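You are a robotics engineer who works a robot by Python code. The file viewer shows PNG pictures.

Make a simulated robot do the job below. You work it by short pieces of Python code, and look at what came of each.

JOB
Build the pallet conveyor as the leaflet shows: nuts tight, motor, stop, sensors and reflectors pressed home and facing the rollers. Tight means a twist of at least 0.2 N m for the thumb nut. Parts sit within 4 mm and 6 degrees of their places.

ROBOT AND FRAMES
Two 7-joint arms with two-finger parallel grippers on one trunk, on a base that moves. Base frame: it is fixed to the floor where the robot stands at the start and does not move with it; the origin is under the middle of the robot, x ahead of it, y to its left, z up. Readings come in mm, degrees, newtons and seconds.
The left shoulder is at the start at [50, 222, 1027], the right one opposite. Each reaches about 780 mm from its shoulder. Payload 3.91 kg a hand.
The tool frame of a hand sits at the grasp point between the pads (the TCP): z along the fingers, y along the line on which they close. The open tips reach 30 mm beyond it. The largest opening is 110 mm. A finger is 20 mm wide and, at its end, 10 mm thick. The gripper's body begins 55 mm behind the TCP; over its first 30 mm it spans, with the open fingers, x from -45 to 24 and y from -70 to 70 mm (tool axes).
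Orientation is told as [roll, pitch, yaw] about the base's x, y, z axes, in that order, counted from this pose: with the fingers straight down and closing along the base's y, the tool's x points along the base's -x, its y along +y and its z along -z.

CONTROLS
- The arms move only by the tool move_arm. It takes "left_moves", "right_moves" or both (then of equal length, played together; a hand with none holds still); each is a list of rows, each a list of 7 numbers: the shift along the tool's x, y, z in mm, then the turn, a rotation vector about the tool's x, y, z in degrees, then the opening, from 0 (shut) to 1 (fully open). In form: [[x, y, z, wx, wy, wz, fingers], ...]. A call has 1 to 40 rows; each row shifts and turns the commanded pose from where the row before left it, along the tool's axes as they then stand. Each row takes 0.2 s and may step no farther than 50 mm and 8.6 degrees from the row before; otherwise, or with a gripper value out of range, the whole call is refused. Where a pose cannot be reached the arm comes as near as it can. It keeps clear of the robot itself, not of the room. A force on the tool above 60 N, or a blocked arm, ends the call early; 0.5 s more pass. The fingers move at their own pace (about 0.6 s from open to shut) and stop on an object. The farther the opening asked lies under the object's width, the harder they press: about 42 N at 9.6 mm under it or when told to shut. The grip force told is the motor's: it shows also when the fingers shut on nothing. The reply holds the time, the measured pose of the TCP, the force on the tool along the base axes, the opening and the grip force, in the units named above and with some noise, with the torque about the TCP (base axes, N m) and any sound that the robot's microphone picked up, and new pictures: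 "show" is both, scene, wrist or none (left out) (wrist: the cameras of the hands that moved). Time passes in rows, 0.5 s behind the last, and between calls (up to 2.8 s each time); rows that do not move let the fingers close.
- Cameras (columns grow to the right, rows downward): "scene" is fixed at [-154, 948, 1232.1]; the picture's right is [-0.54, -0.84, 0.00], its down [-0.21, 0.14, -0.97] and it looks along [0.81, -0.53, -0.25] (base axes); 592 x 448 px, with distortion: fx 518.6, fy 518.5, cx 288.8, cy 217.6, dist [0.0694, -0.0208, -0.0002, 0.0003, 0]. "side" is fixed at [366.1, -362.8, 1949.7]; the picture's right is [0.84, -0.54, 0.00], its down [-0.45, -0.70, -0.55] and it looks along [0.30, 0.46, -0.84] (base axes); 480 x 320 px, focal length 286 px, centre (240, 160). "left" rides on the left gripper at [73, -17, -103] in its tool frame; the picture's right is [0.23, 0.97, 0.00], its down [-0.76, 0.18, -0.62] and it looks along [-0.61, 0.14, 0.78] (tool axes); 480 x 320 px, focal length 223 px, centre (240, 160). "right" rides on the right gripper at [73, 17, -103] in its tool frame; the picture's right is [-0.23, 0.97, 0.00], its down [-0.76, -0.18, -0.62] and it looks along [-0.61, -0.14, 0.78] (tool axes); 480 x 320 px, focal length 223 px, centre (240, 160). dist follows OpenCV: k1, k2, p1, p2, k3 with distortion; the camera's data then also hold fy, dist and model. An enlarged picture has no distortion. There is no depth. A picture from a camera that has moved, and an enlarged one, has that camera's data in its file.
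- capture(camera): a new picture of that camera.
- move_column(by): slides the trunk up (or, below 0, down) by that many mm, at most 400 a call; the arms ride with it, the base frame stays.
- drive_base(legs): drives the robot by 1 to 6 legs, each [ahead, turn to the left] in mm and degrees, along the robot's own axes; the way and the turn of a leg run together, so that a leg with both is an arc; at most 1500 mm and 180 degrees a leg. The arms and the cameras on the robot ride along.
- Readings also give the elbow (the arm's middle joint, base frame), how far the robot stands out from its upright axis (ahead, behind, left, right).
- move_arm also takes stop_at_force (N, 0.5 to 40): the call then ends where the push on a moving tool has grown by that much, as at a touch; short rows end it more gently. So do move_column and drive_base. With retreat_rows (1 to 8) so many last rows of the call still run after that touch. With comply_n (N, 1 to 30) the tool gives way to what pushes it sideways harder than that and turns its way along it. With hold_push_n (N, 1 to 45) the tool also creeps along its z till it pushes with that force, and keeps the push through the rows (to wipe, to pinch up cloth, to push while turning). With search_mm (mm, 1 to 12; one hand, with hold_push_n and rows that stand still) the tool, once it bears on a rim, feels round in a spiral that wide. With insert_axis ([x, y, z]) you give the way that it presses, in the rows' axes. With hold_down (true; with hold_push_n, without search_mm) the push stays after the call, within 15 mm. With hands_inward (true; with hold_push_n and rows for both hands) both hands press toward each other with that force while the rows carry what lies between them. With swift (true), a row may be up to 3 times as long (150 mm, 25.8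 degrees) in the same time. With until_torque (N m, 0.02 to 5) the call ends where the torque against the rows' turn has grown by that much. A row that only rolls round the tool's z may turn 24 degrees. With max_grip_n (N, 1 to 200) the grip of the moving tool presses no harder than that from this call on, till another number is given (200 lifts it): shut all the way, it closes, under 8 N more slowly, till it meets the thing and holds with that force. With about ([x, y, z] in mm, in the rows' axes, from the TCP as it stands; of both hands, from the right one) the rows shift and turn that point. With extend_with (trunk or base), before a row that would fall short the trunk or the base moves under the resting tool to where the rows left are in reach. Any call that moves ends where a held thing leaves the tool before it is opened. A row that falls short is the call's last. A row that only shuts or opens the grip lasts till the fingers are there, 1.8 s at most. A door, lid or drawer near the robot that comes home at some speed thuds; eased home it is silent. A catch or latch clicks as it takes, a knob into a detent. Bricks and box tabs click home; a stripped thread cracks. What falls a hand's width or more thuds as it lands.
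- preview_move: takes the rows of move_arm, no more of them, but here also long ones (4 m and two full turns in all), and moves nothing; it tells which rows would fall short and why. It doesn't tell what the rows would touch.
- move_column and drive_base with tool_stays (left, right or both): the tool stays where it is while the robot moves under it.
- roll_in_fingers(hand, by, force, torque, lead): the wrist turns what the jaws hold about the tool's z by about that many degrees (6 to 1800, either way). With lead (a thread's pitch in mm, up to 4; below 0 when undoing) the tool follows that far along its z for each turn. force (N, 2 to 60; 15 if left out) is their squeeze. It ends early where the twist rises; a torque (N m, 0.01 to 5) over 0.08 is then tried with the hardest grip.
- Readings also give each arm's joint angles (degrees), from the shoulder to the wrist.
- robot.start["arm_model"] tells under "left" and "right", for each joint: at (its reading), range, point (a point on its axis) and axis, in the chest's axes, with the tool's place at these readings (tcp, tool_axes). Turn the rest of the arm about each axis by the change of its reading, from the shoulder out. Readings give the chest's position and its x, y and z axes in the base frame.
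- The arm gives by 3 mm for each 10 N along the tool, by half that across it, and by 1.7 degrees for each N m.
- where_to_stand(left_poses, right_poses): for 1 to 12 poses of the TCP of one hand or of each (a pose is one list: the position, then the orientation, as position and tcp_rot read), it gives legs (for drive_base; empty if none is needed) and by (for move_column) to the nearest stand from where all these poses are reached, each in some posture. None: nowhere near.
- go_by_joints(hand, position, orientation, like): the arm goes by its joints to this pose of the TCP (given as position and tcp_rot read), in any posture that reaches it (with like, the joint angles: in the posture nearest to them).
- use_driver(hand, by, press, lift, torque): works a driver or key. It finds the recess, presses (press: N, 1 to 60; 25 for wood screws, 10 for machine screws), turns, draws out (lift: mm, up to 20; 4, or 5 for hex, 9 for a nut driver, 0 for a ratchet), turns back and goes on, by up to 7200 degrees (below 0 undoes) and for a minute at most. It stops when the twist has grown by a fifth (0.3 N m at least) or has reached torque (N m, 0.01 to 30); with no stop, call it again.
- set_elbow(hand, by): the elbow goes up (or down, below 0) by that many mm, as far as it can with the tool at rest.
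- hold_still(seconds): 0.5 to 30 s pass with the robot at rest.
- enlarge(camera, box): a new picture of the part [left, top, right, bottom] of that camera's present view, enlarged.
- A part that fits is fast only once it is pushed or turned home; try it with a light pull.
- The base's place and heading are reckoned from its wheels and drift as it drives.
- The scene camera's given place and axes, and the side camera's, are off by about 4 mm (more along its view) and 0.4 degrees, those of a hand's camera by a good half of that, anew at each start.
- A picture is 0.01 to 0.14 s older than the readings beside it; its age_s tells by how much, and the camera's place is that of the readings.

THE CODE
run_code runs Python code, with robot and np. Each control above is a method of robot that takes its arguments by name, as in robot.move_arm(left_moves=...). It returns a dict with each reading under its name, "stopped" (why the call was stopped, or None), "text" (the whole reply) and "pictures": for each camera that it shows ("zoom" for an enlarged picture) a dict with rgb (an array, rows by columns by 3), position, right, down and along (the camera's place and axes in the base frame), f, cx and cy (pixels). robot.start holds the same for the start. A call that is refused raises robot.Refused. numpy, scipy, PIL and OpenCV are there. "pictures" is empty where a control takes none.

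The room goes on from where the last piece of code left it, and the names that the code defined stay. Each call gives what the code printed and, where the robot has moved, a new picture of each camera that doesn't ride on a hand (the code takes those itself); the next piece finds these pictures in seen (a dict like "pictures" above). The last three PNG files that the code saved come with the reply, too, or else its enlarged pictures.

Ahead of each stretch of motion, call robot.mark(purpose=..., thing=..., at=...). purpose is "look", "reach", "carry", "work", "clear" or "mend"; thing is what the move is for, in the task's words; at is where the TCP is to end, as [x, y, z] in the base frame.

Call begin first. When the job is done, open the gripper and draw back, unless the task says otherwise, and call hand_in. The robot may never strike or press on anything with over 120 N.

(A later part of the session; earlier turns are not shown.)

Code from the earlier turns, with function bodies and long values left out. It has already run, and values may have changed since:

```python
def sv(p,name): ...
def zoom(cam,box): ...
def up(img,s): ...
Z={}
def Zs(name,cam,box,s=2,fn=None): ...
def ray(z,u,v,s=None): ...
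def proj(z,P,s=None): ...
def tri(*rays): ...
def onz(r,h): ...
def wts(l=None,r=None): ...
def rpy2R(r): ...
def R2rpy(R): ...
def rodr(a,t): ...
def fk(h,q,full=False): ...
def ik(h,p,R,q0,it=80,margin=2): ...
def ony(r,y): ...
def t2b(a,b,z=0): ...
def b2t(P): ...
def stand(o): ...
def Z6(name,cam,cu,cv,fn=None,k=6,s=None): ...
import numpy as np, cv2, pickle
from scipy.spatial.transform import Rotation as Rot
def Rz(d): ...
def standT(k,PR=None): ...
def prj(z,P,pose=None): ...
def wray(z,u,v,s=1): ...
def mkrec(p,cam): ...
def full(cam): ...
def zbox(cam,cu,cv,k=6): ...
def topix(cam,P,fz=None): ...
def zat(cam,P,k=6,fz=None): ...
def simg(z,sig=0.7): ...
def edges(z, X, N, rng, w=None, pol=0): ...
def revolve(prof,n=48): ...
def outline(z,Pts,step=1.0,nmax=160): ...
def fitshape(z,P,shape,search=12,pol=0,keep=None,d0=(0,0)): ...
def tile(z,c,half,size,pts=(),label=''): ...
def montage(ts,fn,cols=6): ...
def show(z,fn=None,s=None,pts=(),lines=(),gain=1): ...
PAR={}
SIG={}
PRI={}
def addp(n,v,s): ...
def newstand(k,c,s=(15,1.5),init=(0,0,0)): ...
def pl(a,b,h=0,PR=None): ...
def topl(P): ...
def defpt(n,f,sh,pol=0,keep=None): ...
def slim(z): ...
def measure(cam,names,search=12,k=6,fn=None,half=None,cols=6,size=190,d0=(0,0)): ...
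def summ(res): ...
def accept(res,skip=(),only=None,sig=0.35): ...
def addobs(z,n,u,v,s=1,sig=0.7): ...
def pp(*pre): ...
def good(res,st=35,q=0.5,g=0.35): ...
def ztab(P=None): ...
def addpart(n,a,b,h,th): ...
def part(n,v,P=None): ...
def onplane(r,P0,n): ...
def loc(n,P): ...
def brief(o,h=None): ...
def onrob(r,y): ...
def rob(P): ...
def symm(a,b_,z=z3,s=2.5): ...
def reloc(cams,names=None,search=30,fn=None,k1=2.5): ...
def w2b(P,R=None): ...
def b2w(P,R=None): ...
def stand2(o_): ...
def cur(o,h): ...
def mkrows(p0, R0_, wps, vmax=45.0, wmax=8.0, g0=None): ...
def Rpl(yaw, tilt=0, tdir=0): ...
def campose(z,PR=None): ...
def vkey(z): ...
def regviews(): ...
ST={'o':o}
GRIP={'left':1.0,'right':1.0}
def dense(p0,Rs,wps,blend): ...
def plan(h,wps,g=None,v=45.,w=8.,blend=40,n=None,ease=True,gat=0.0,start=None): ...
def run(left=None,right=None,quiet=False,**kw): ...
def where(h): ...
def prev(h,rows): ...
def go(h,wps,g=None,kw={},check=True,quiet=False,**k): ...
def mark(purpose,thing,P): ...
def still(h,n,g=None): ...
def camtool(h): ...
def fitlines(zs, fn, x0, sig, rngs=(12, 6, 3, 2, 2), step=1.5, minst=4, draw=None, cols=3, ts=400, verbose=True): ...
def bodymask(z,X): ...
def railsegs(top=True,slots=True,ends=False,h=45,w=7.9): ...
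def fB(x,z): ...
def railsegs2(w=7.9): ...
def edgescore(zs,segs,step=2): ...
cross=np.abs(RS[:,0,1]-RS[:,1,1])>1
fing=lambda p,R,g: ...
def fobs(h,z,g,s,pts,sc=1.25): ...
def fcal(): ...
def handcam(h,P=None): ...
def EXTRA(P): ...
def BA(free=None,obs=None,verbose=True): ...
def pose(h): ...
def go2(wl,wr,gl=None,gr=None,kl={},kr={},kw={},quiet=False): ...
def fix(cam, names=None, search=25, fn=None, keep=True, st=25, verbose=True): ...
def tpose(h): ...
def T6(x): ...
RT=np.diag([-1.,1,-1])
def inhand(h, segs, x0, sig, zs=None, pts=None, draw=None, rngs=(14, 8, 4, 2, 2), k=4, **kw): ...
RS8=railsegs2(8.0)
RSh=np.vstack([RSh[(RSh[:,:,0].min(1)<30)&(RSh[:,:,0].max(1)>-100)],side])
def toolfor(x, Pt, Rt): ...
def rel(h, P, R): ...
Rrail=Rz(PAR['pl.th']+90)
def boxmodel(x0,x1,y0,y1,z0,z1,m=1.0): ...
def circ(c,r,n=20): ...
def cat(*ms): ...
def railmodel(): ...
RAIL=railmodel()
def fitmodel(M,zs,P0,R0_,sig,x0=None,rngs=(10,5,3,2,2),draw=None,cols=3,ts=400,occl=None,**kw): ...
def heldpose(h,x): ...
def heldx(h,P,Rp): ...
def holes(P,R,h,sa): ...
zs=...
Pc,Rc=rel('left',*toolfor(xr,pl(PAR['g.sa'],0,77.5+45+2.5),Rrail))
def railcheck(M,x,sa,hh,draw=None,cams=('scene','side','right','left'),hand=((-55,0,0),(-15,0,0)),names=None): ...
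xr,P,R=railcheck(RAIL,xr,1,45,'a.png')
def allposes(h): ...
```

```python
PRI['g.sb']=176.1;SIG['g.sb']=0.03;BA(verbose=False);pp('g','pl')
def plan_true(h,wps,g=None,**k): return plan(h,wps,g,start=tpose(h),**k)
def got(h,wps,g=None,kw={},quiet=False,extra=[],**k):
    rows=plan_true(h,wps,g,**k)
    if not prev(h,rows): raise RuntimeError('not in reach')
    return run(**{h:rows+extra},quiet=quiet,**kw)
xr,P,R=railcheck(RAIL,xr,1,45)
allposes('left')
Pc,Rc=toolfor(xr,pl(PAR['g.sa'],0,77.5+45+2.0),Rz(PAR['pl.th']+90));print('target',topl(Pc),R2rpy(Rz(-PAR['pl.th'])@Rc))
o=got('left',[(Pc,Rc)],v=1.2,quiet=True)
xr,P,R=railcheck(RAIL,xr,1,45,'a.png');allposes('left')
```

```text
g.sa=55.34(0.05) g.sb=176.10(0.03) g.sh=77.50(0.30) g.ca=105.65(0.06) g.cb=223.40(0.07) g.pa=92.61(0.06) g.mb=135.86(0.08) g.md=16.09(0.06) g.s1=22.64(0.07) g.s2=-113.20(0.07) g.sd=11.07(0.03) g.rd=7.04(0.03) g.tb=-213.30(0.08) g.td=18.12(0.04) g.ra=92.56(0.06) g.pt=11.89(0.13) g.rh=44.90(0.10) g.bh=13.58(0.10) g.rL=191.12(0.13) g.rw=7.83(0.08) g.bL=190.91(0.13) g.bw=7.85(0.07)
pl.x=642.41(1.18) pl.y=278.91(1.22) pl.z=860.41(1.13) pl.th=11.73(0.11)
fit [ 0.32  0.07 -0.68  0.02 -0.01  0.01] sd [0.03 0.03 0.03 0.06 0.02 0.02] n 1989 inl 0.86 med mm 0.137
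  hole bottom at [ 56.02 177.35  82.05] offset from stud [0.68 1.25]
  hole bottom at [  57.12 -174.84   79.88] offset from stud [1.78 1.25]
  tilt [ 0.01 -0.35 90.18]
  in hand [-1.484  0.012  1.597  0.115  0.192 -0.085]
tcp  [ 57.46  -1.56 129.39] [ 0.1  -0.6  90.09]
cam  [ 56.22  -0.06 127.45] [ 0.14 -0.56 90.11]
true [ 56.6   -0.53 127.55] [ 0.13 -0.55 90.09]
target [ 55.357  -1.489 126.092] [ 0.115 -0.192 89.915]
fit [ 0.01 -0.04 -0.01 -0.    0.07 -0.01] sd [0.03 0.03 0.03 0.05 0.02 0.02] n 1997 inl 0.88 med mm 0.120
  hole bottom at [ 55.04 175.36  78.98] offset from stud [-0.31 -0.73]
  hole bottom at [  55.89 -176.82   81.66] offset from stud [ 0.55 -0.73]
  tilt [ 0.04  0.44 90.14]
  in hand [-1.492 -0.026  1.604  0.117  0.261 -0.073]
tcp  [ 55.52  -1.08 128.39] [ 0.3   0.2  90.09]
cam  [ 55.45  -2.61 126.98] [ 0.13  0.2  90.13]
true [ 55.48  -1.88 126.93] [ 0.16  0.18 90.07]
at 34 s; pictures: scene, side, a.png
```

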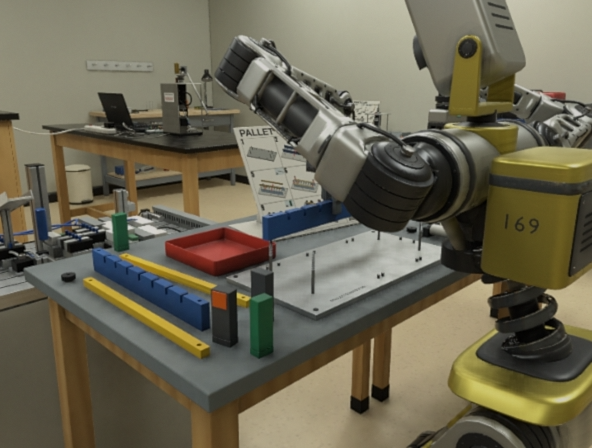

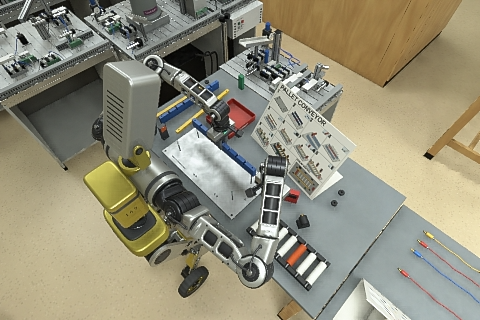

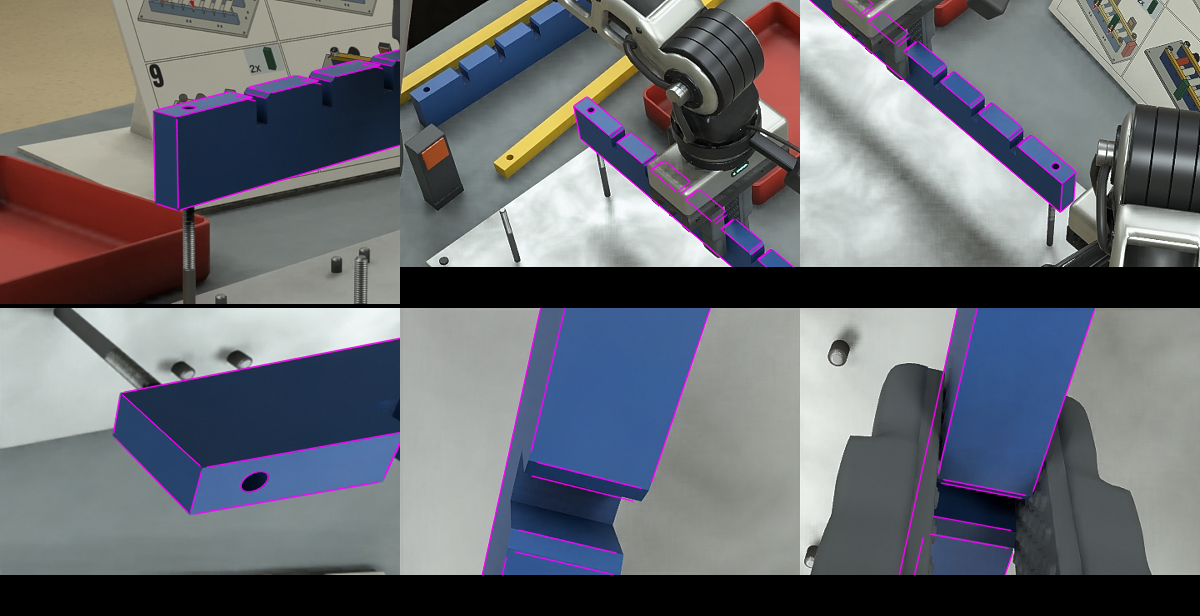

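```python
def wrows(h,d,n,g=None,rv=(0,0,0),R=None):
    # n equal rows adding up to world shift d (and a small world turn rv)
    R=pose(h)[1] if R is None else R
    return [[float(x) for x in np.r_[R.T@np.asarray(d,float)/n,R.T@np.asarray(rv,float)/n,GRIP[h] if g is None else g]] for _ in range(n)]
AX=Rz(PAR['pl.th'])@[1.,0,0];AY=Rz(PAR['pl.th'])@[0.,1,0];AZ=np.array([0,0,1.])
o=run(left=wrows('left',0.4*AY-1.5*AZ,1,rv=0.15*AX)+wrows('left',-14*AZ,7),stop_at_force=10)
xr2,P,R=railcheck(RAIL,xr,1,45,'a.png')
```

```text
t=36.5 stop=None
 left p=[691.5, 286.8, 972.7] r=[-0.3, 0.0, 101.1] F=[0.8, 0.7, -6.8] T=[-0.02, 0.01, -0.01] gap=15.8 gf=42.0
    q=[118.2, 2.6, -108.3, 93.7, -61.9, 73.4, -8.2] elbow=[580.1, 542.7, 1236.7]
 base=[318.5, 267.0, 11.6] chest=[316.0, 267.2, 1100.8]
 >> left joints allow a turn about the tool's z of: [170.0, -220.0]
 >> stops so far: 1
   plate coords left [ 55.81  -0.98 110.22] rpy [-0.12 -0.13 90.14]
fit [ 0.03  0.05 -0.05 -0.04 -0.12 -0.  ] sd [0.03 0.03 0.03 0.06 0.02 0.02] n 1992 inl 0.85 med mm 0.111
  hole bottom at [ 55.55 176.98  63.12] offset from stud [0.21 0.88]
  hole bottom at [  56.02 -175.22   63.18] offset from stud [0.67 0.87]
  tilt [-0.23  0.01 90.08]
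  in hand [-1.525  0.028  1.652  0.159  0.143 -0.071]
at 37 s; pictures: scene, side, a.png
```

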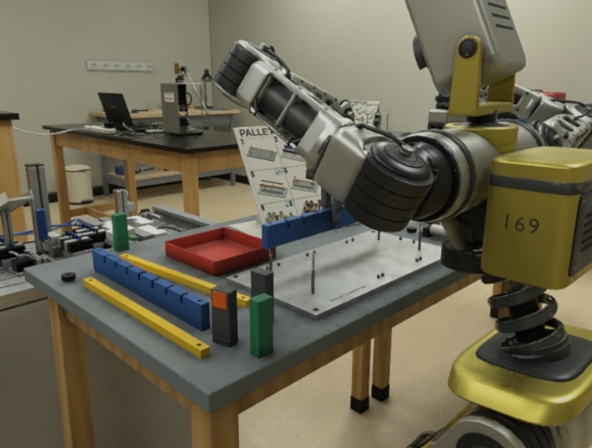

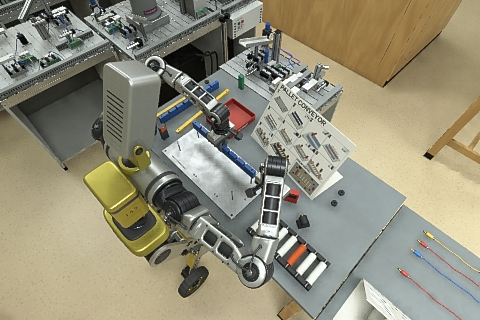

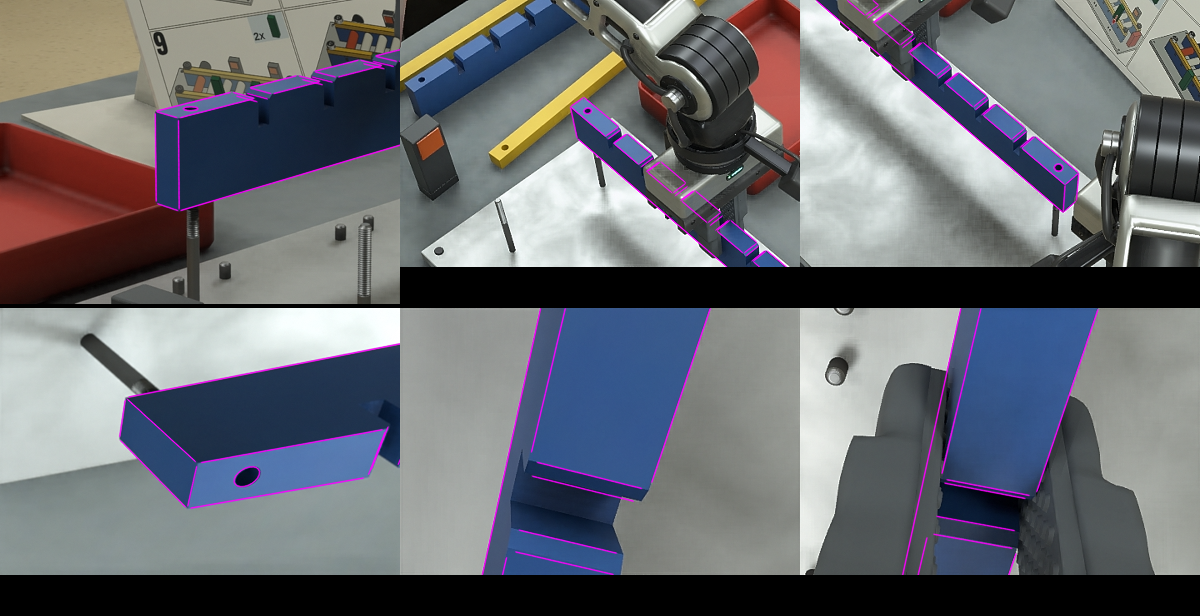

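```python
o=run(left=wrows('left',-0.6*AY-0.4*AX-15*AZ,3)+wrows('left',-42*AZ,9)+wrows('left',-9*AZ,5),stop_at_force=12)
xr2,P,R=railcheck(RAIL,xr,1,45,'a.png')
```

```text
t=40.4 stop=None
 left p=[690.7, 285.0, 910.4] r=[-0.3, 0.0, 101.1] F=[1.3, -2.0, 0.2] T=[0.01, 0.0, -0.01] gap=15.8 gf=42.4
    q=[113.2, 0.6, -113.8, 95.0, -67.1, 66.4, -5.9] elbow=[593.8, 533.4, 1208.5]
 base=[318.5, 267.1, 11.6] chest=[315.9, 267.3, 1098.1]
 >> left joints allow a turn about the tool's z of: [170.0, -200.0]
 >> stops so far: 1
   plate coords left [56.04 -0.62 47.54] rpy [-0.12  0.01 90.05]
fit [ 0.08  0.08 -0.43 -0.1  -0.35 -0.06] sd [0.04 0.03 0.04 0.06 0.02 0.02] n 1990 inl 0.82 med mm 0.151
  hole bottom at [ 55.63 176.8    0.18] offset from stud [0.29 0.71]
  hole bottom at [  55.95 -175.4    -0.21] offset from stud [0.61 0.7 ]
  tilt [-0.32 -0.06 90.05]
  in hand [-1.575  0.051  2.032  0.214 -0.092 -0.018]
at 40 s; pictures: scene, side, a.png
```

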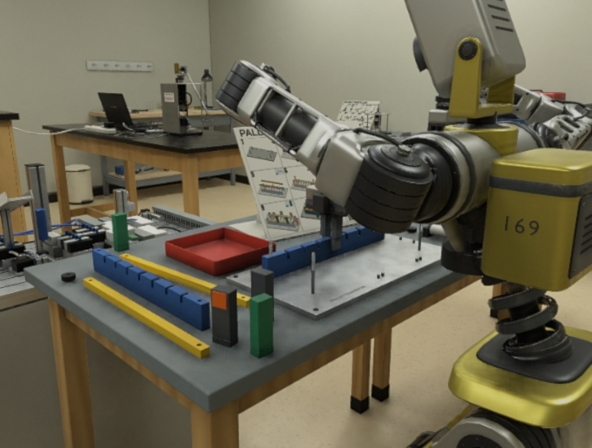

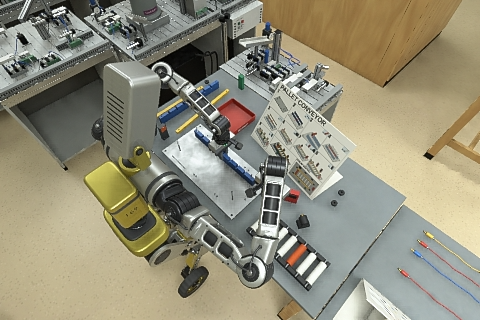

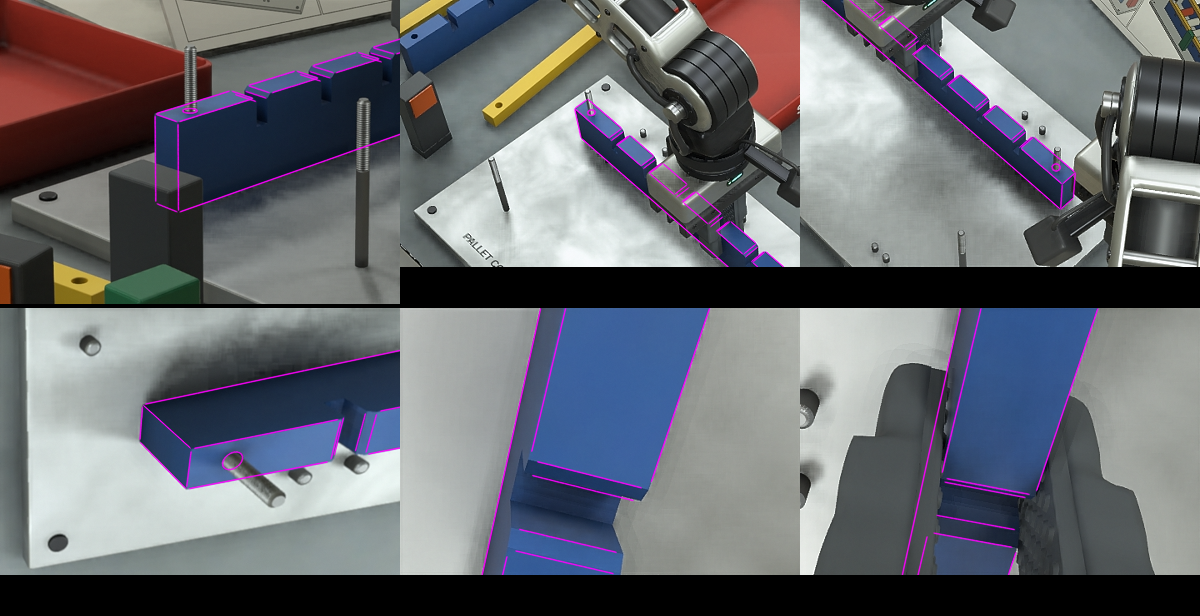

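```python
p,R=pose('left')
mark('clear','far side rail',p+[0,0,75])
Pg=part('railA',[0,0,46]);RA=rpy2R([0,0,PAR['railA.th']])
rel_=still('left',1,0.32);GRIP['left']=0.32
rows=plan('left',[(p+[0,0,85],None),(Pg+[0,0,85]-20*AY-10*AX,RA),(Pg+[0,0,58],None)],v=[35,45,25],blend=35)
assert prev('left',rows)
o=run(left=rel_+rows[:3],quiet=True) if False else None
mark('reach','near side rail',Pg)
o=run(left=rel_+rows)
def looselong(M,n,hh,draw=None,hand=(-50,-10,40,90),scan=True):
    # apparent pose of a lying rail or bar in the left hand camera
    P0=part(n,[0,0,hh]);R0_=Rz(PAR[n+'.th']);zs=[zat('left',P0+R0_@[x,0,0],4) for x in hand]
    S=M[0];al=np.abs(S[:,0,0]-S[:,1,0])>10;top=(S[:,:,2]>-3).all(1)
    W=lambda S,t:(S+t)@R0_.T+P0
    y=max((edgescore(zs,W(RS8[~cross]-[0,0,45],[0,y,0])),y) for y in np.arange(-7,7.1,.5))[1]
    x0=np.array([0,y,0,0,0,0.])
    if scan:
        b=max((edgescore(zs,W(RS8[cross]-[0,0,45],[x,y,z])),x,z) for x in np.arange(-8,8.1,.5) for z in np.arange(-5,5.1,.5));x0[0],x0[2]=b[1:];print(b)
    return fitmodel(M,zs,P0,R0_,[5,5,5,.2,.2,1],x0=x0,rngs=(5,3,2,2),draw=draw,cols=2,ts=600)
Pa,Ra=looselong(RAIL,'railA',45,'a.png');print(topl(Pa),topl(part('railA',[0,0,45])))
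```

```text
t=45.5 stop=None
 left p=[734.6, 683.2, 951.9] r=[0.3, 0.3, 10.7] F=[-0.5, -0.9, 0.1] T=[0.02, -0.01, 0.02] gap=35.0 gf=0.1
    q=[108.0, 53.2, -108.6, 85.0, -79.0, 87.4, -151.1] elbow=[457.0, 755.5, 1152.5]
 base=[318.4, 267.1, 11.6] chest=[315.5, 266.3, 1099.1]
 >> left joints allow a turn about the tool's z of: [20.0, -330.0]
 >> stops so far: 1
   plate coords left [176.42 380.28  89.93] rpy [ 0.23  0.26 -0.47]
(np.float32(6.6298027), np.float64(0.5), np.float64(1.0))
fit [ 0.23 -3.16  1.63  0.29  0.05 -0.04] sd [0.08 0.03 0.2  0.05 0.1  0.02] n 623 inl 0.90 med mm 0.048
[175.    377.424  34.74 ] [174.798 380.586  33.109]
at 46 s; pictures: scene, side, a.png
```

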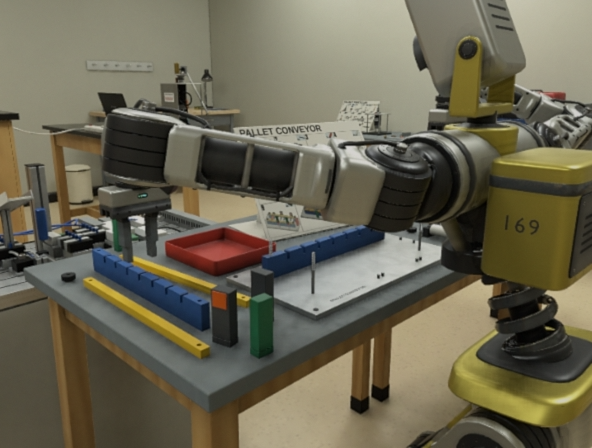

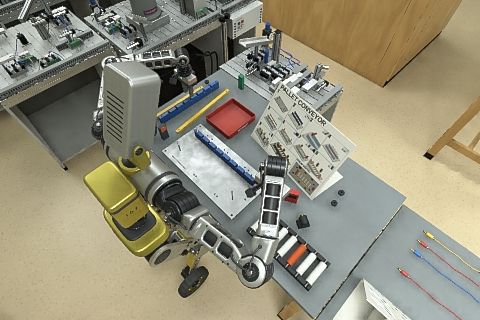

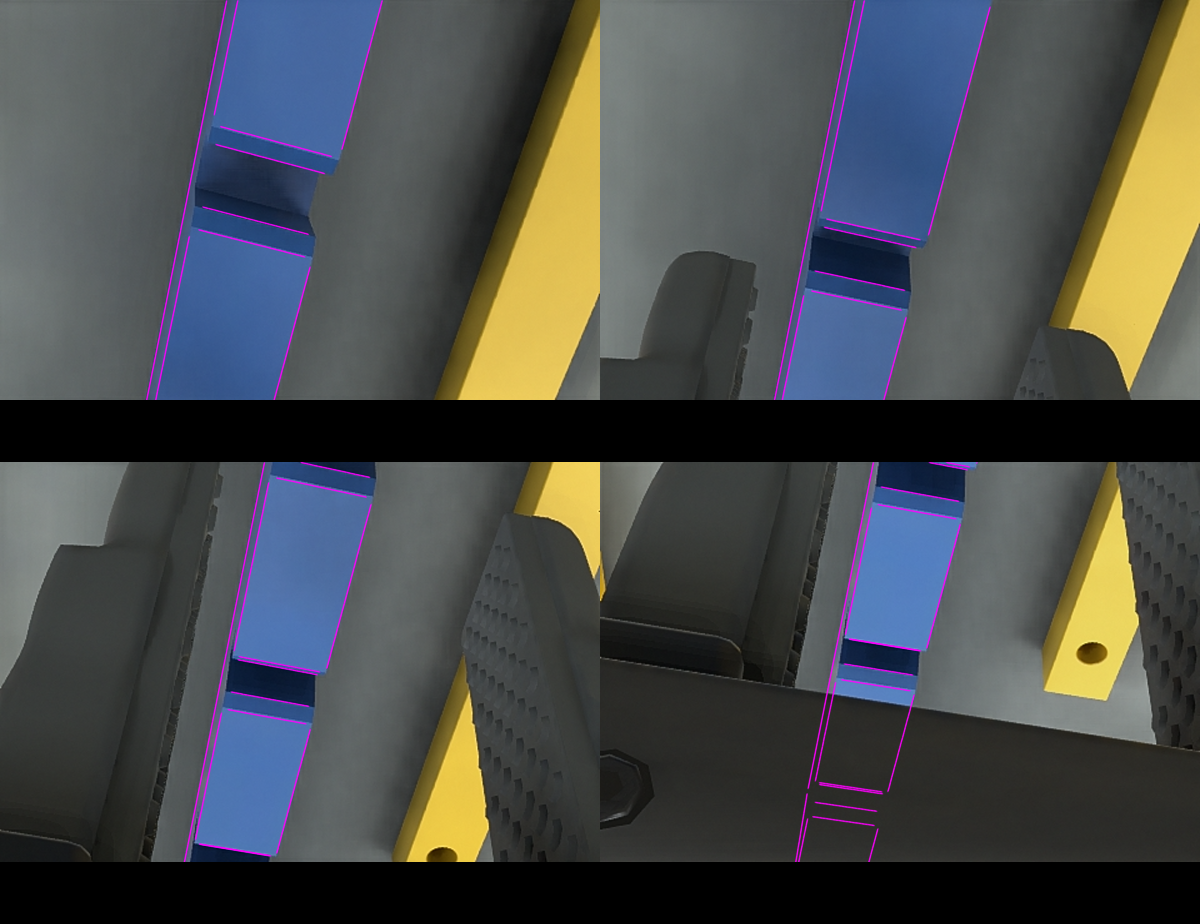

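```python
yaw=np.degrees(np.arctan2(Ra[1,0],Ra[0,0]))
Pg=Pa+[0,0,1]
mark('reach','near side rail',Pg)
rows=plan('left',[(Pg,rpy2R([0,0,yaw]))],v=22)
o=run(left=rows+still('left',1)+still('left',1,0.0))
assert 14<o['left_finger_gap']<17
p,R=pose('left')
Pt=pl(-PAR['g.sa'],0,133)
mark('carry','near side rail',pl(-55.3,0,46))
o=go('left',[(p+[0,0,115],None),(Pt+[0,0,16]+20*AX+40*AY,Rpl(90)),(Pt,None)],v=[30,40,15],w=7,blend=[25,20])
fix('left',fn='b.png')
xr,zs,fn=inhand('left',RSh,[0,0,1,0,0,0],[3,1,3,.5,1,1],pts=[(60,0,0),(35,0,0),(5,0,0)],draw='c.png')
xr,P,R=railcheck(RAIL,xr,-1,45,'a.png',cams=('scene','side','left'));allposes('left')
```

```text
t=47.0 stop=None
 left p=[734.6, 680.8, 896.3] r=[-0.1, 0.0, 10.8] F=[0.06, 0.62, 0.34] T=[0.0, 0.01, 0.0] gap=16.0 gf=42.2
    q=[102.7, 53.3, -111.3, 86.4, -81.6, 79.4, -150.0] elbow=[461.8, 754.6, 1137.9]
 base=[318.4, 267.1, 11.6] chest=[315.3, 267.3, 1099.9]
 >> left joints allow a turn about the tool's z of: [20.0, -320.0]
 >> stops so far: 1
   plate coords left [173.9  377.28  34.2 ] rpy [-0.07 -0.03 -0.46]
t=51.9 stop=None
 left p=[581.1, 265.6, 996.9] r=[-0.3, 0.0, 101.1] F=[0.4, -0.2, -7.1] T=[0.0, -0.01, -0.01] gap=16.0 gf=42.1
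    q=[129.8, 2.5, -102.6, 112.8, -55.0, 67.8, 8.2] elbow=[549.9, 537.6, 1286.8]
 base=[318.5, 267.1, 11.6] chest=[315.6, 267.4, 1097.8]
 >> left joints allow a turn about the tool's z of: [190.0, -150.0]
 >> stops so far: 1
   plate coords left [-57.59   0.04 137.42] rpy [-0.23 -0.   90.07]
view (34, 'left') n 4 med mm 0.03 worst s1b 0.03
left ['ma', 's1a', 'mb', 's1b']
V20.tx=0.19(0.61) V20.rx=0.02(0.11) V20.ty=-0.83(0.75) V20.ry=0.01(0.11) V20.tz=1.85(0.43) V20.rz=0.10(0.11)
fit [ 0.3  -0.17 -0.02 -0.06  0.41 -0.07] sd [0.07 0.04 0.13 0.06 0.23 0.06] n 217 inl 0.87 med mm 0.019
fit [ 0.29  0.3  -0.96 -0.3  -0.48 -0.03] sd [0.05 0.03 0.06 0.06 0.03 0.02] n 1517 inl 0.82 med mm 0.109
  hole bottom at [-57.81 176.53  89.59] offset from stud [-2.46  0.44]
  hole bottom at [ -57.58 -175.67   89.39] offset from stud [-2.24  0.43]
  tilt [-0.41 -0.03 90.04]
  in hand [ 0.019  0.131  0.942  0.238 -0.07  -0.039]
tcp  [-56.11  -0.26 136.39] [-0.3   0.   89.99]
cam  [-57.59   0.04 137.42] [-0.23 -0.   90.07]
true [-57.89   0.43 135.43] [-0.18  0.04 90.  ]
at 52 s; pictures: scene, side, b.png, c.png, a.png
```

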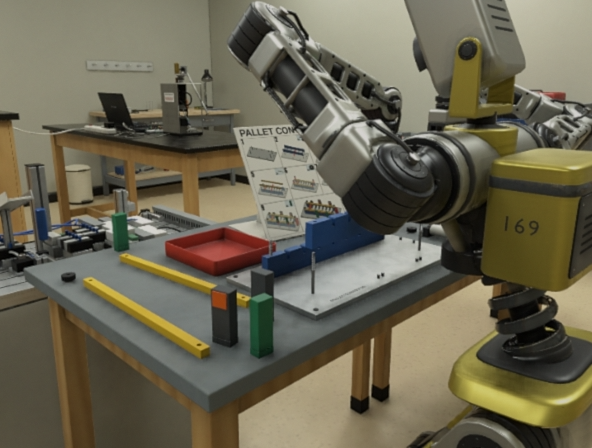

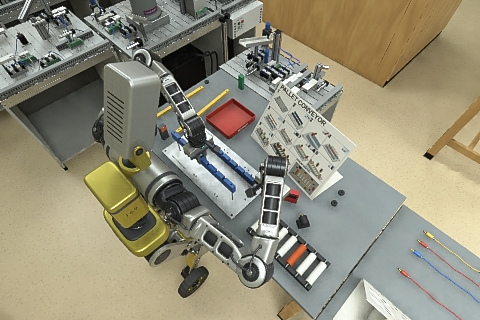

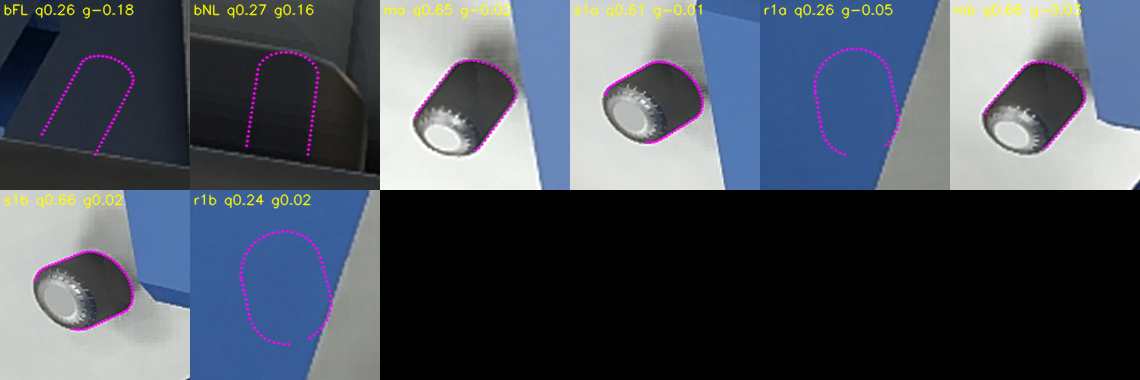

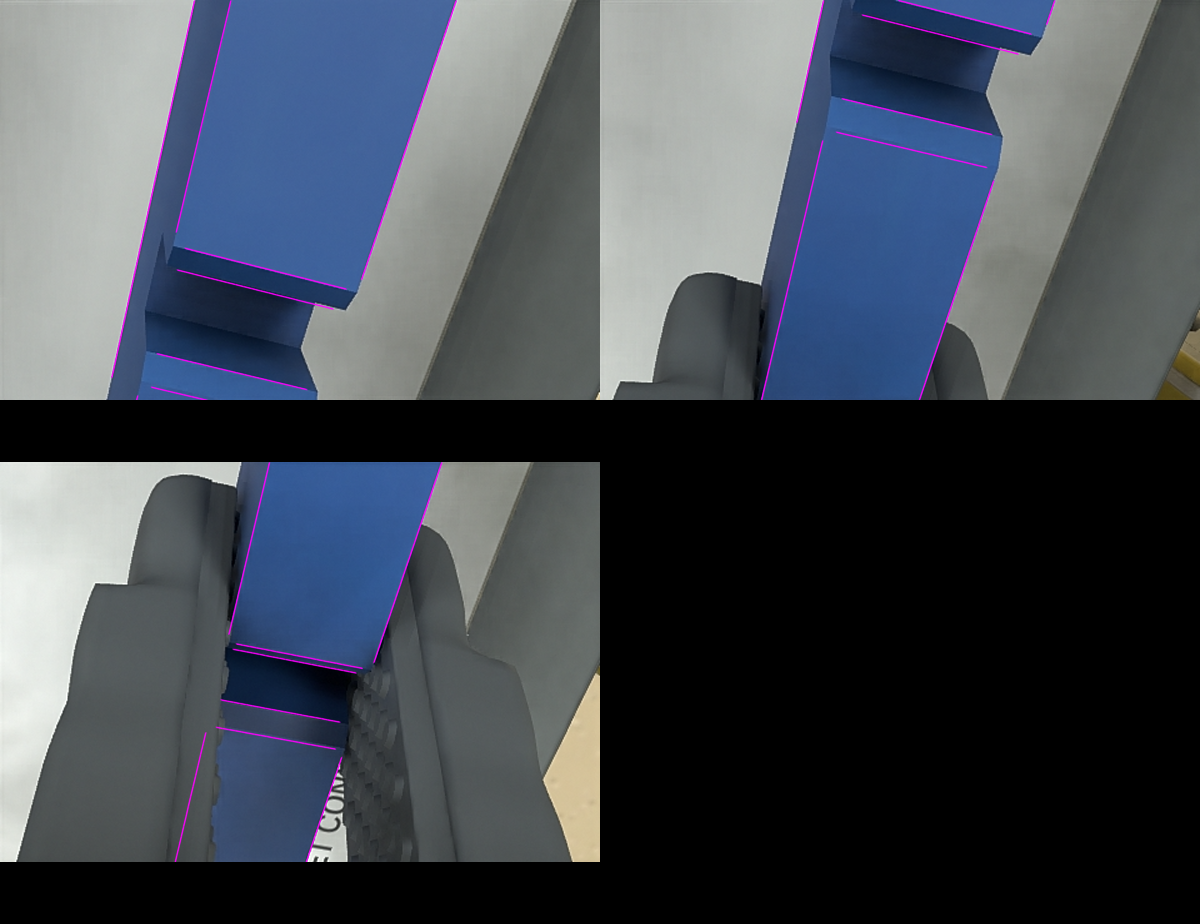

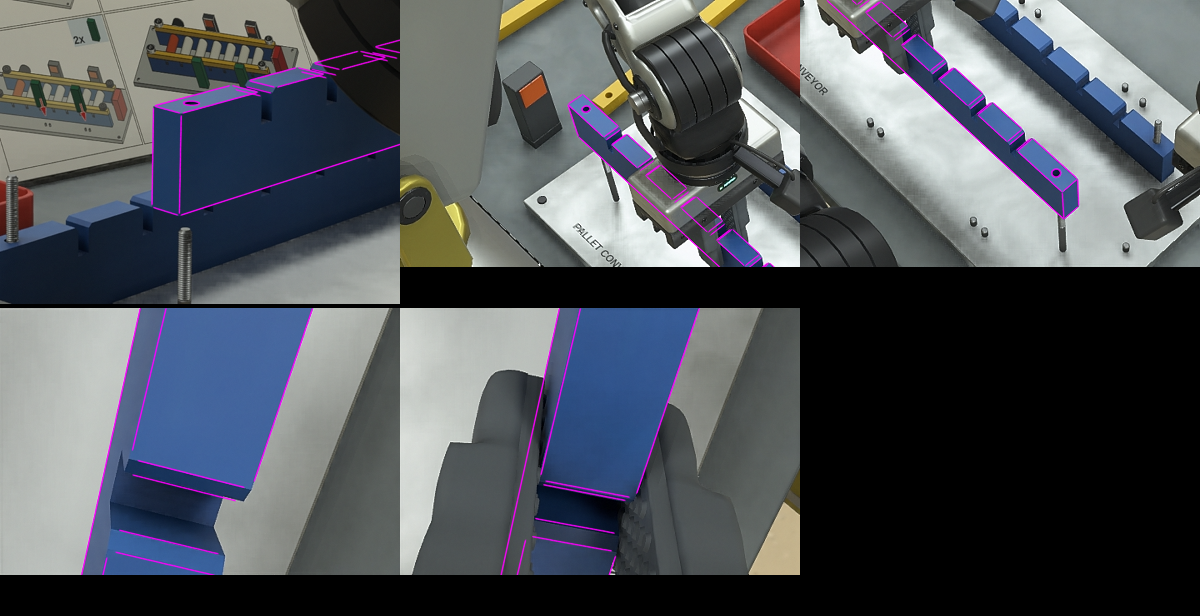

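```python
o=run(left=wrows('left',1.9*AX-0.2*AY-9*AZ,2),quiet=True)
xr,P,R=railcheck(RAIL,xr,-1,45,'a.png',cams=('scene','side','left'));allposes('left')
```

```text
fit [ 0.   -0.05  0.16  0.04 -0.01 -0.02] sd [0.04 0.03 0.06 0.06 0.03 0.02] n 1510 inl 0.82 med mm 0.115
  hole bottom at [-55.97 176.21  80.6 ] offset from stud [-0.62  0.11]
  hole bottom at [ -55.61 -175.99   80.3 ] offset from stud [-0.27  0.1 ]
  tilt [-0.4  -0.05 90.06]
  in hand [ 0.017  0.078  0.785  0.201 -0.082 -0.015]
tcp  [-55.07  -0.16 128.89] [-0.3   0.   89.99]
cam  [-54.87  -0.63 126.97] [-0.27  0.11 90.15]
true [-56.03   0.09 126.23] [-0.2   0.03 90.04]
at 53 s; pictures: scene, side, a.png
```

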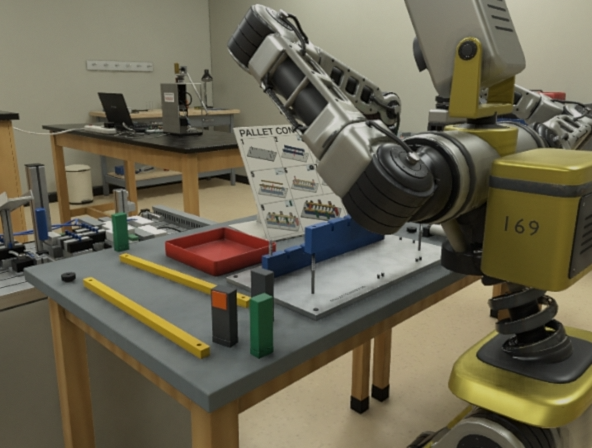

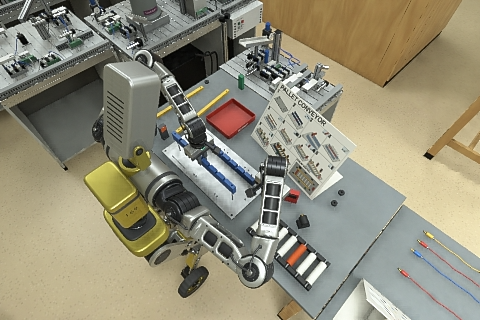

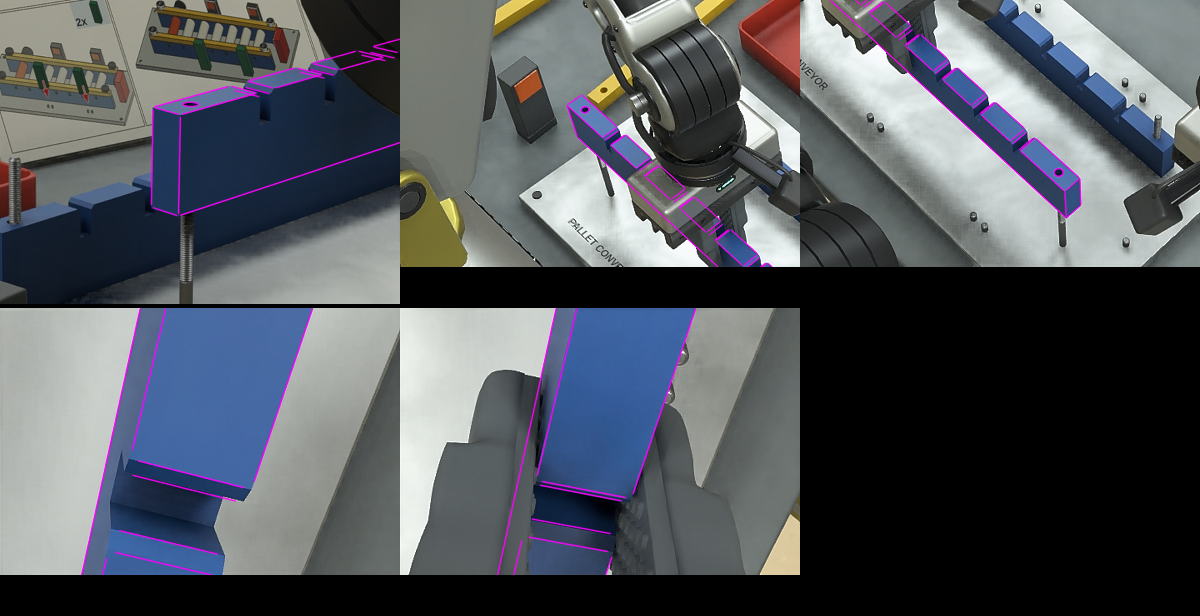

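```python
o=run(left=wrows('left',0.3*AX-2*AZ,1)+wrows('left',-12*AZ,5),stop_at_force=8)
xr2,P,R=railcheck(RAIL,xr,-1,45,cams=('scene','side','left'))
if o['stopped'] is None and abs(xr2[4]-xr[4])<0.6 and o['left_ft_force'][2]<-5:
    hb=topl(P)[2]-45
    o=run(left=wrows('left',-(hb-7)*AZ,12)+wrows('left',-9*AZ,5),stop_at_force=12)
    xr2,P,R=railcheck(RAIL,xr,-1,45,'a.png',cams=('scene','side','left'))
```

```text
t=54.4 stop=None
 left p=[581.2, 266.4, 973.1] r=[-0.3, 0.0, 101.1] F=[0.9, -1.5, -7.1] T=[-0.01, -0.02, -0.01] gap=16.0 gf=42.0
    q=[127.8, 1.3, -105.3, 113.6, -58.0, 64.9, 9.4] elbow=[557.3, 529.2, 1276.5]
 base=[318.4, 267.1, 11.6] chest=[315.6, 267.4, 1097.8]
 >> left joints allow a turn about the tool's z of: [190.0, -160.0]
 >> stops so far: 1
   plate coords left [-54.52   0.66 111.37] rpy [-0.28  0.03 89.99]
fit [-0.17 -0.21  0.54  0.17  0.22 -0.  ] sd [0.04 0.03 0.06 0.05 0.03 0.02] n 1600 inl 0.87 med mm 0.104
  hole bottom at [-55.02 175.98  65.63] offset from stud [ 0.32 -0.12]
  hole bottom at [ -55.16 -176.22   66.51] offset from stud [ 0.19 -0.12]
  tilt [-0.28  0.14 89.98]
  in hand [ 0.184 -0.128  0.246  0.033  0.142 -0.013]
t=58.1 stop=None
 left p=[582.9, 266.2, 908.5] r=[0.0, -0.1, 101.2] F=[-0.2, 0.0, 0.0] T=[0.12, 0.04, -0.1] gap=16.0 gf=41.8
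    q=[122.8, -3.3, -113.2, 115.0, -66.1, 56.4, 13.5] elbow=[574.1, 508.2, 1253.0]
 base=[318.5, 267.1, 11.6] chest=[315.3, 267.4, 1097.5]
 >> left joints allow a turn about the tool's z of: [190.0, -160.0]
 >> stops so far: 1
   plate coords left [-53.78   1.13  46.28] rpy [-0.08 -0.17 89.94]
no features
fit [-0.62  1.12 -0.26  0.33  0.25  0.01] sd [0.07 0.05 0.08 0.1  0.04 0.02] n 1555 inl 0.86 med mm 0.131
  hole bottom at [-54.89 176.59   0.2 ] offset from stud [0.46 0.5 ]
  hole bottom at [ -55.13 -175.61    0.24] offset from stud [0.22 0.49]
  tilt [ 0.04  0.01 89.96]
  in hand [ 0.636  1.194  1.055 -0.127  0.173 -0.022]
at 58 s; pictures: scene, side, a.png
```

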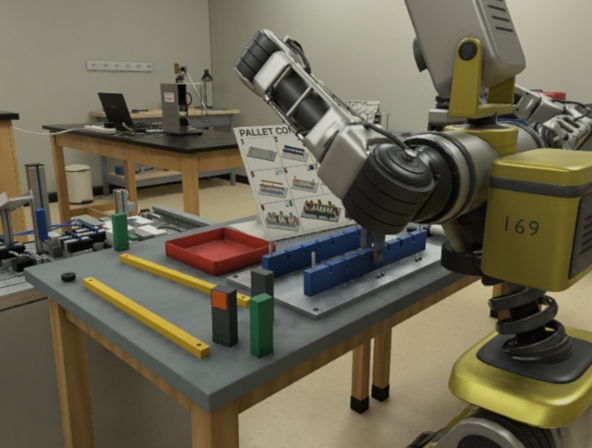

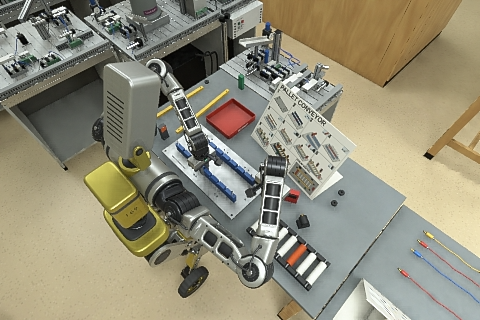

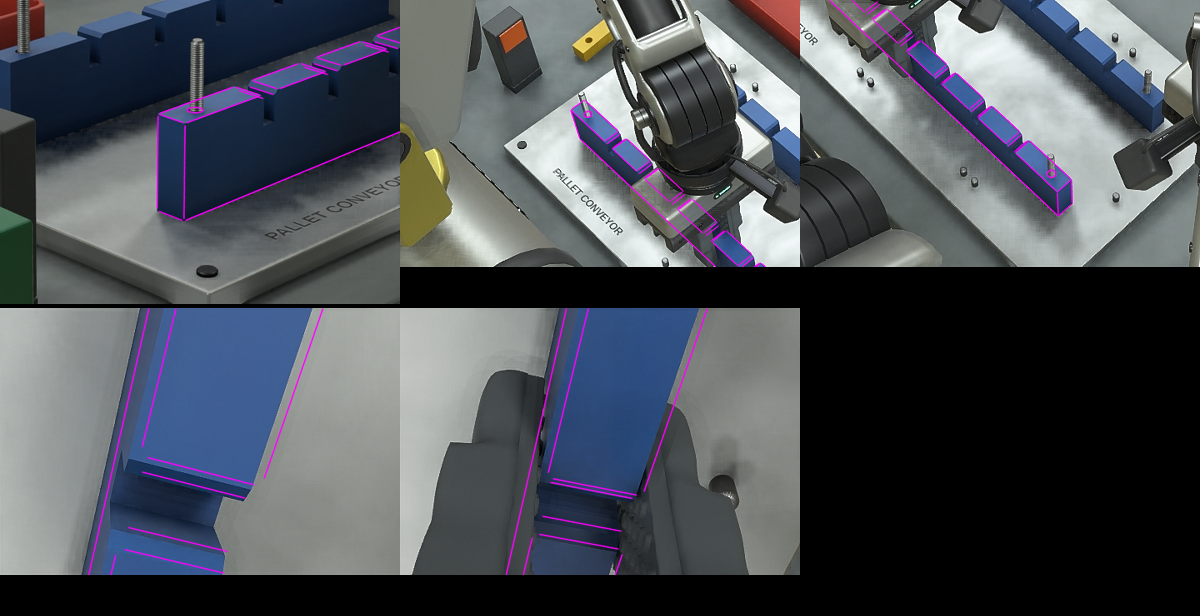

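```python
fix('right',search=8,keep=False)
z=zat('right',pl(0,-370,10),2.5);show(z,'a.png')
z2=zat('right',pl(0,-520,10),2.5);show(z2,'b.png')
```

```text
view (39, 'right') n 3 med mm 0.05 worst scrFR 0.06
right ['scrFR', 's2a', 'sta']
V24.tx=-2.63(0.48) V24.rx=0.04(0.11) V24.ty=-0.33(0.72) V24.ry=-0.05(0.09) V24.tz=0.67(0.56) V24.rz=-0.02(0.07)
at 58 s; pictures: a.png, b.png
```

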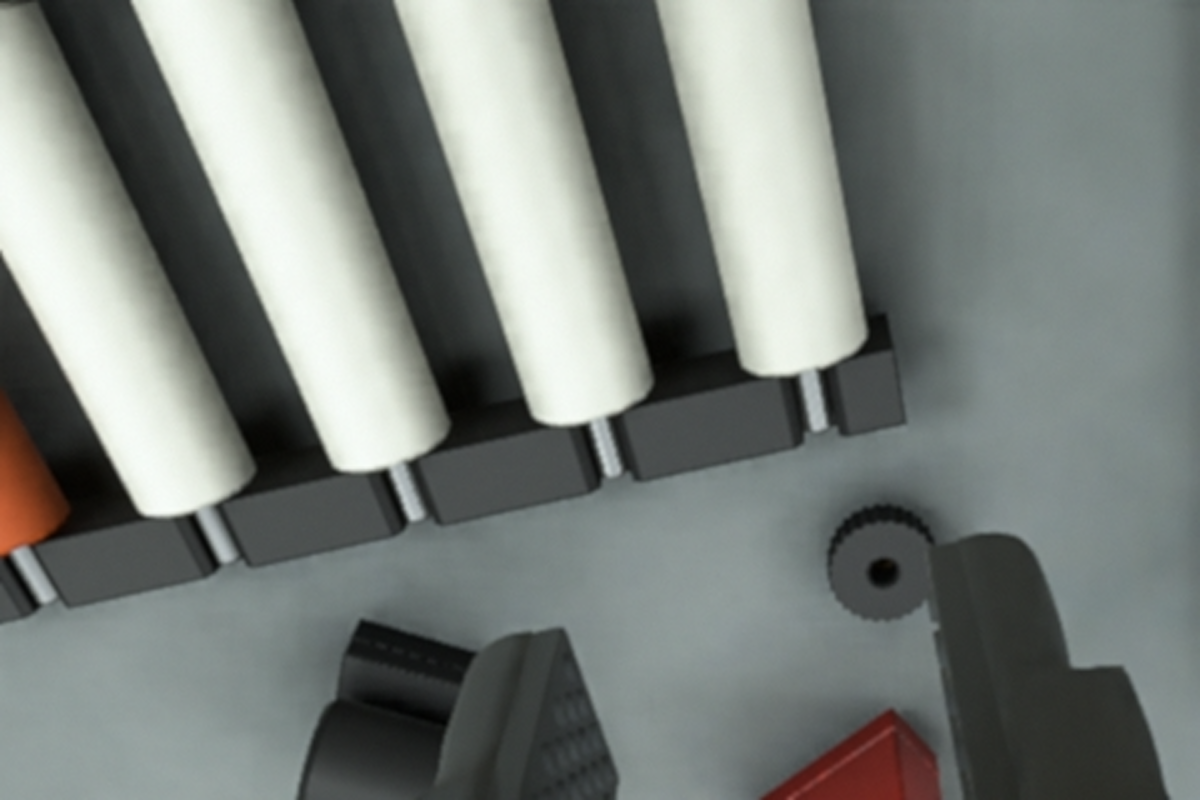

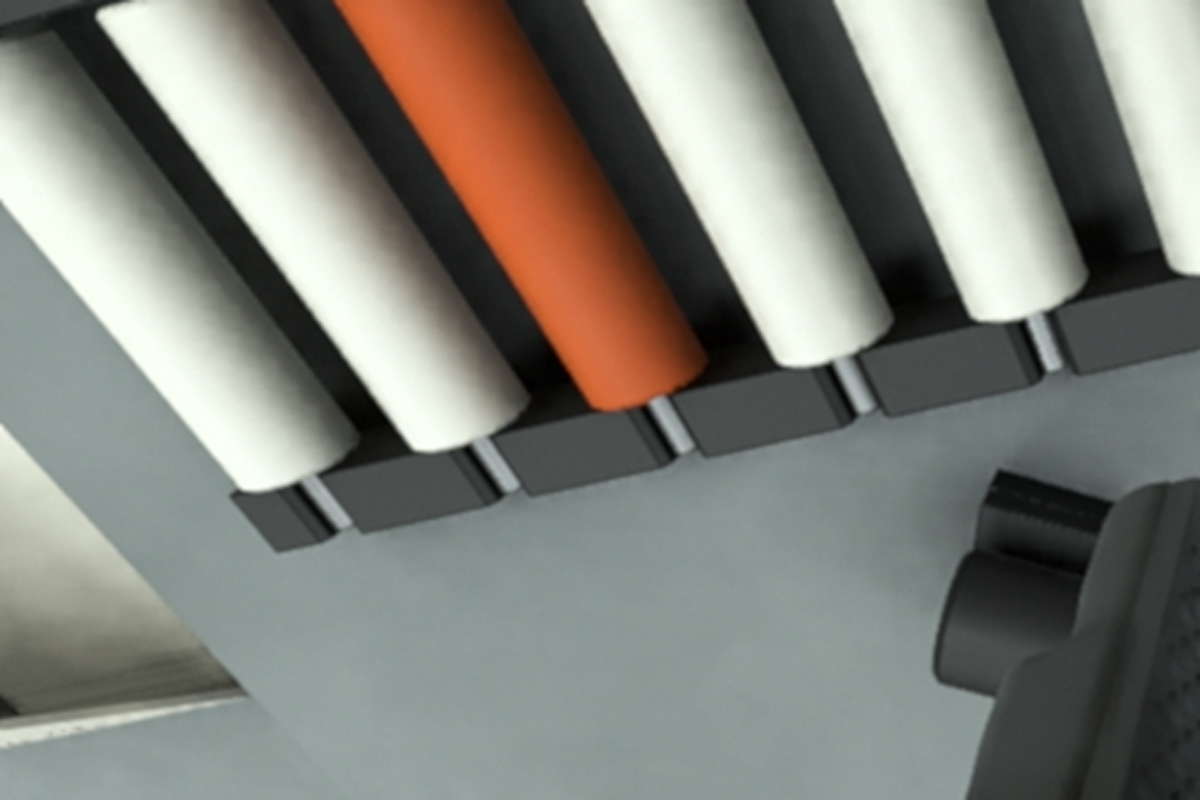

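```python
def cylsegs(c,ax,r,l,cp,ends=True,n=8,m=2,bev=0.8):
    c=np.asarray(c,float);d=cp-c;dp=d-(d@ax)*ax;D=np.linalg.norm(dp);e1=dp/D;e2=np.cross(ax,e1);al=np.arccos(r/D);S=[]
    for s in(-1,1):
        q=c+r*(np.cos(al)*e1+s*np.sin(al)*e2);S.append([q-ax*(l-m),q+ax*(l-m)])
    if ends:
        for s in(-1,1):
            # the end circle's side toward the camera is the outline at an end that faces away
            away=s*(d@ax)<l
            t=np.linspace(-1.1,1.1,n+1)+(0 if away else np.pi)
            Q=c+s*(l-bev*.3)*ax+(r-bev*.3)*(np.cos(t)[:,None]*e1+np.sin(t)[:,None]*e2)
            S+=[[a,b] for a,b in zip(Q[:-1],Q[1:])]
    return S
def rackc(x,i): return pl(x[0],x[1],x[3])+Rz(PAR['pl.th']+x[2])@[0,-(i-3)*x[4],0]
def frack(x,z):
    cp=campose(z)[0];ax=Rz(PAR['pl.th']+x[2])@[1.,0,0];S=[]
    for i in range(7):
        s=cylsegs(rackc(x,i),ax,x[5],x[6],cp)
        if z['cam']=='scene': s=s[:2] if i==0 else [s[0] if s[0][0][2]>s[1][0][2] else s[1]]
        S+=s
    return np.array(S)
zs=[z,z2,zat('right',pl(-20,-420,10),2.5),mkrec(Z['sd_right'],'side'),mkrec(Z['sc_c'],'scene'),mkrec(Z['sc_right'],'scene')]
c0=topl((onz(wray(zs[3],208,353,2.5),868)+onz(wray(zs[3],342,225,2.5),868)+onz(wray(zs[3],594,727,2.5),868)+onz(wray(zs[3],727,569,2.5),868))/4);print(c0)
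xk=fitlines(zs,frack,[c0[0],c0[1],0,5,45.3,13,46],[3,3,2,4,.5,1,2],rngs=(10,6,3,2,2),step=3,draw='a.png',cols=2,ts=600)
```

```text
[ -43.491 -462.54     7.594]
fit [ -45.31 -462.76   -0.04    7.05   45.25   13.19   45.44] sd [0.15 0.04 0.04 0.06 0.02 0.03 0.16] n 1658 inl 0.98 med mm 0.081
at 58 s; pictures: a.png
```

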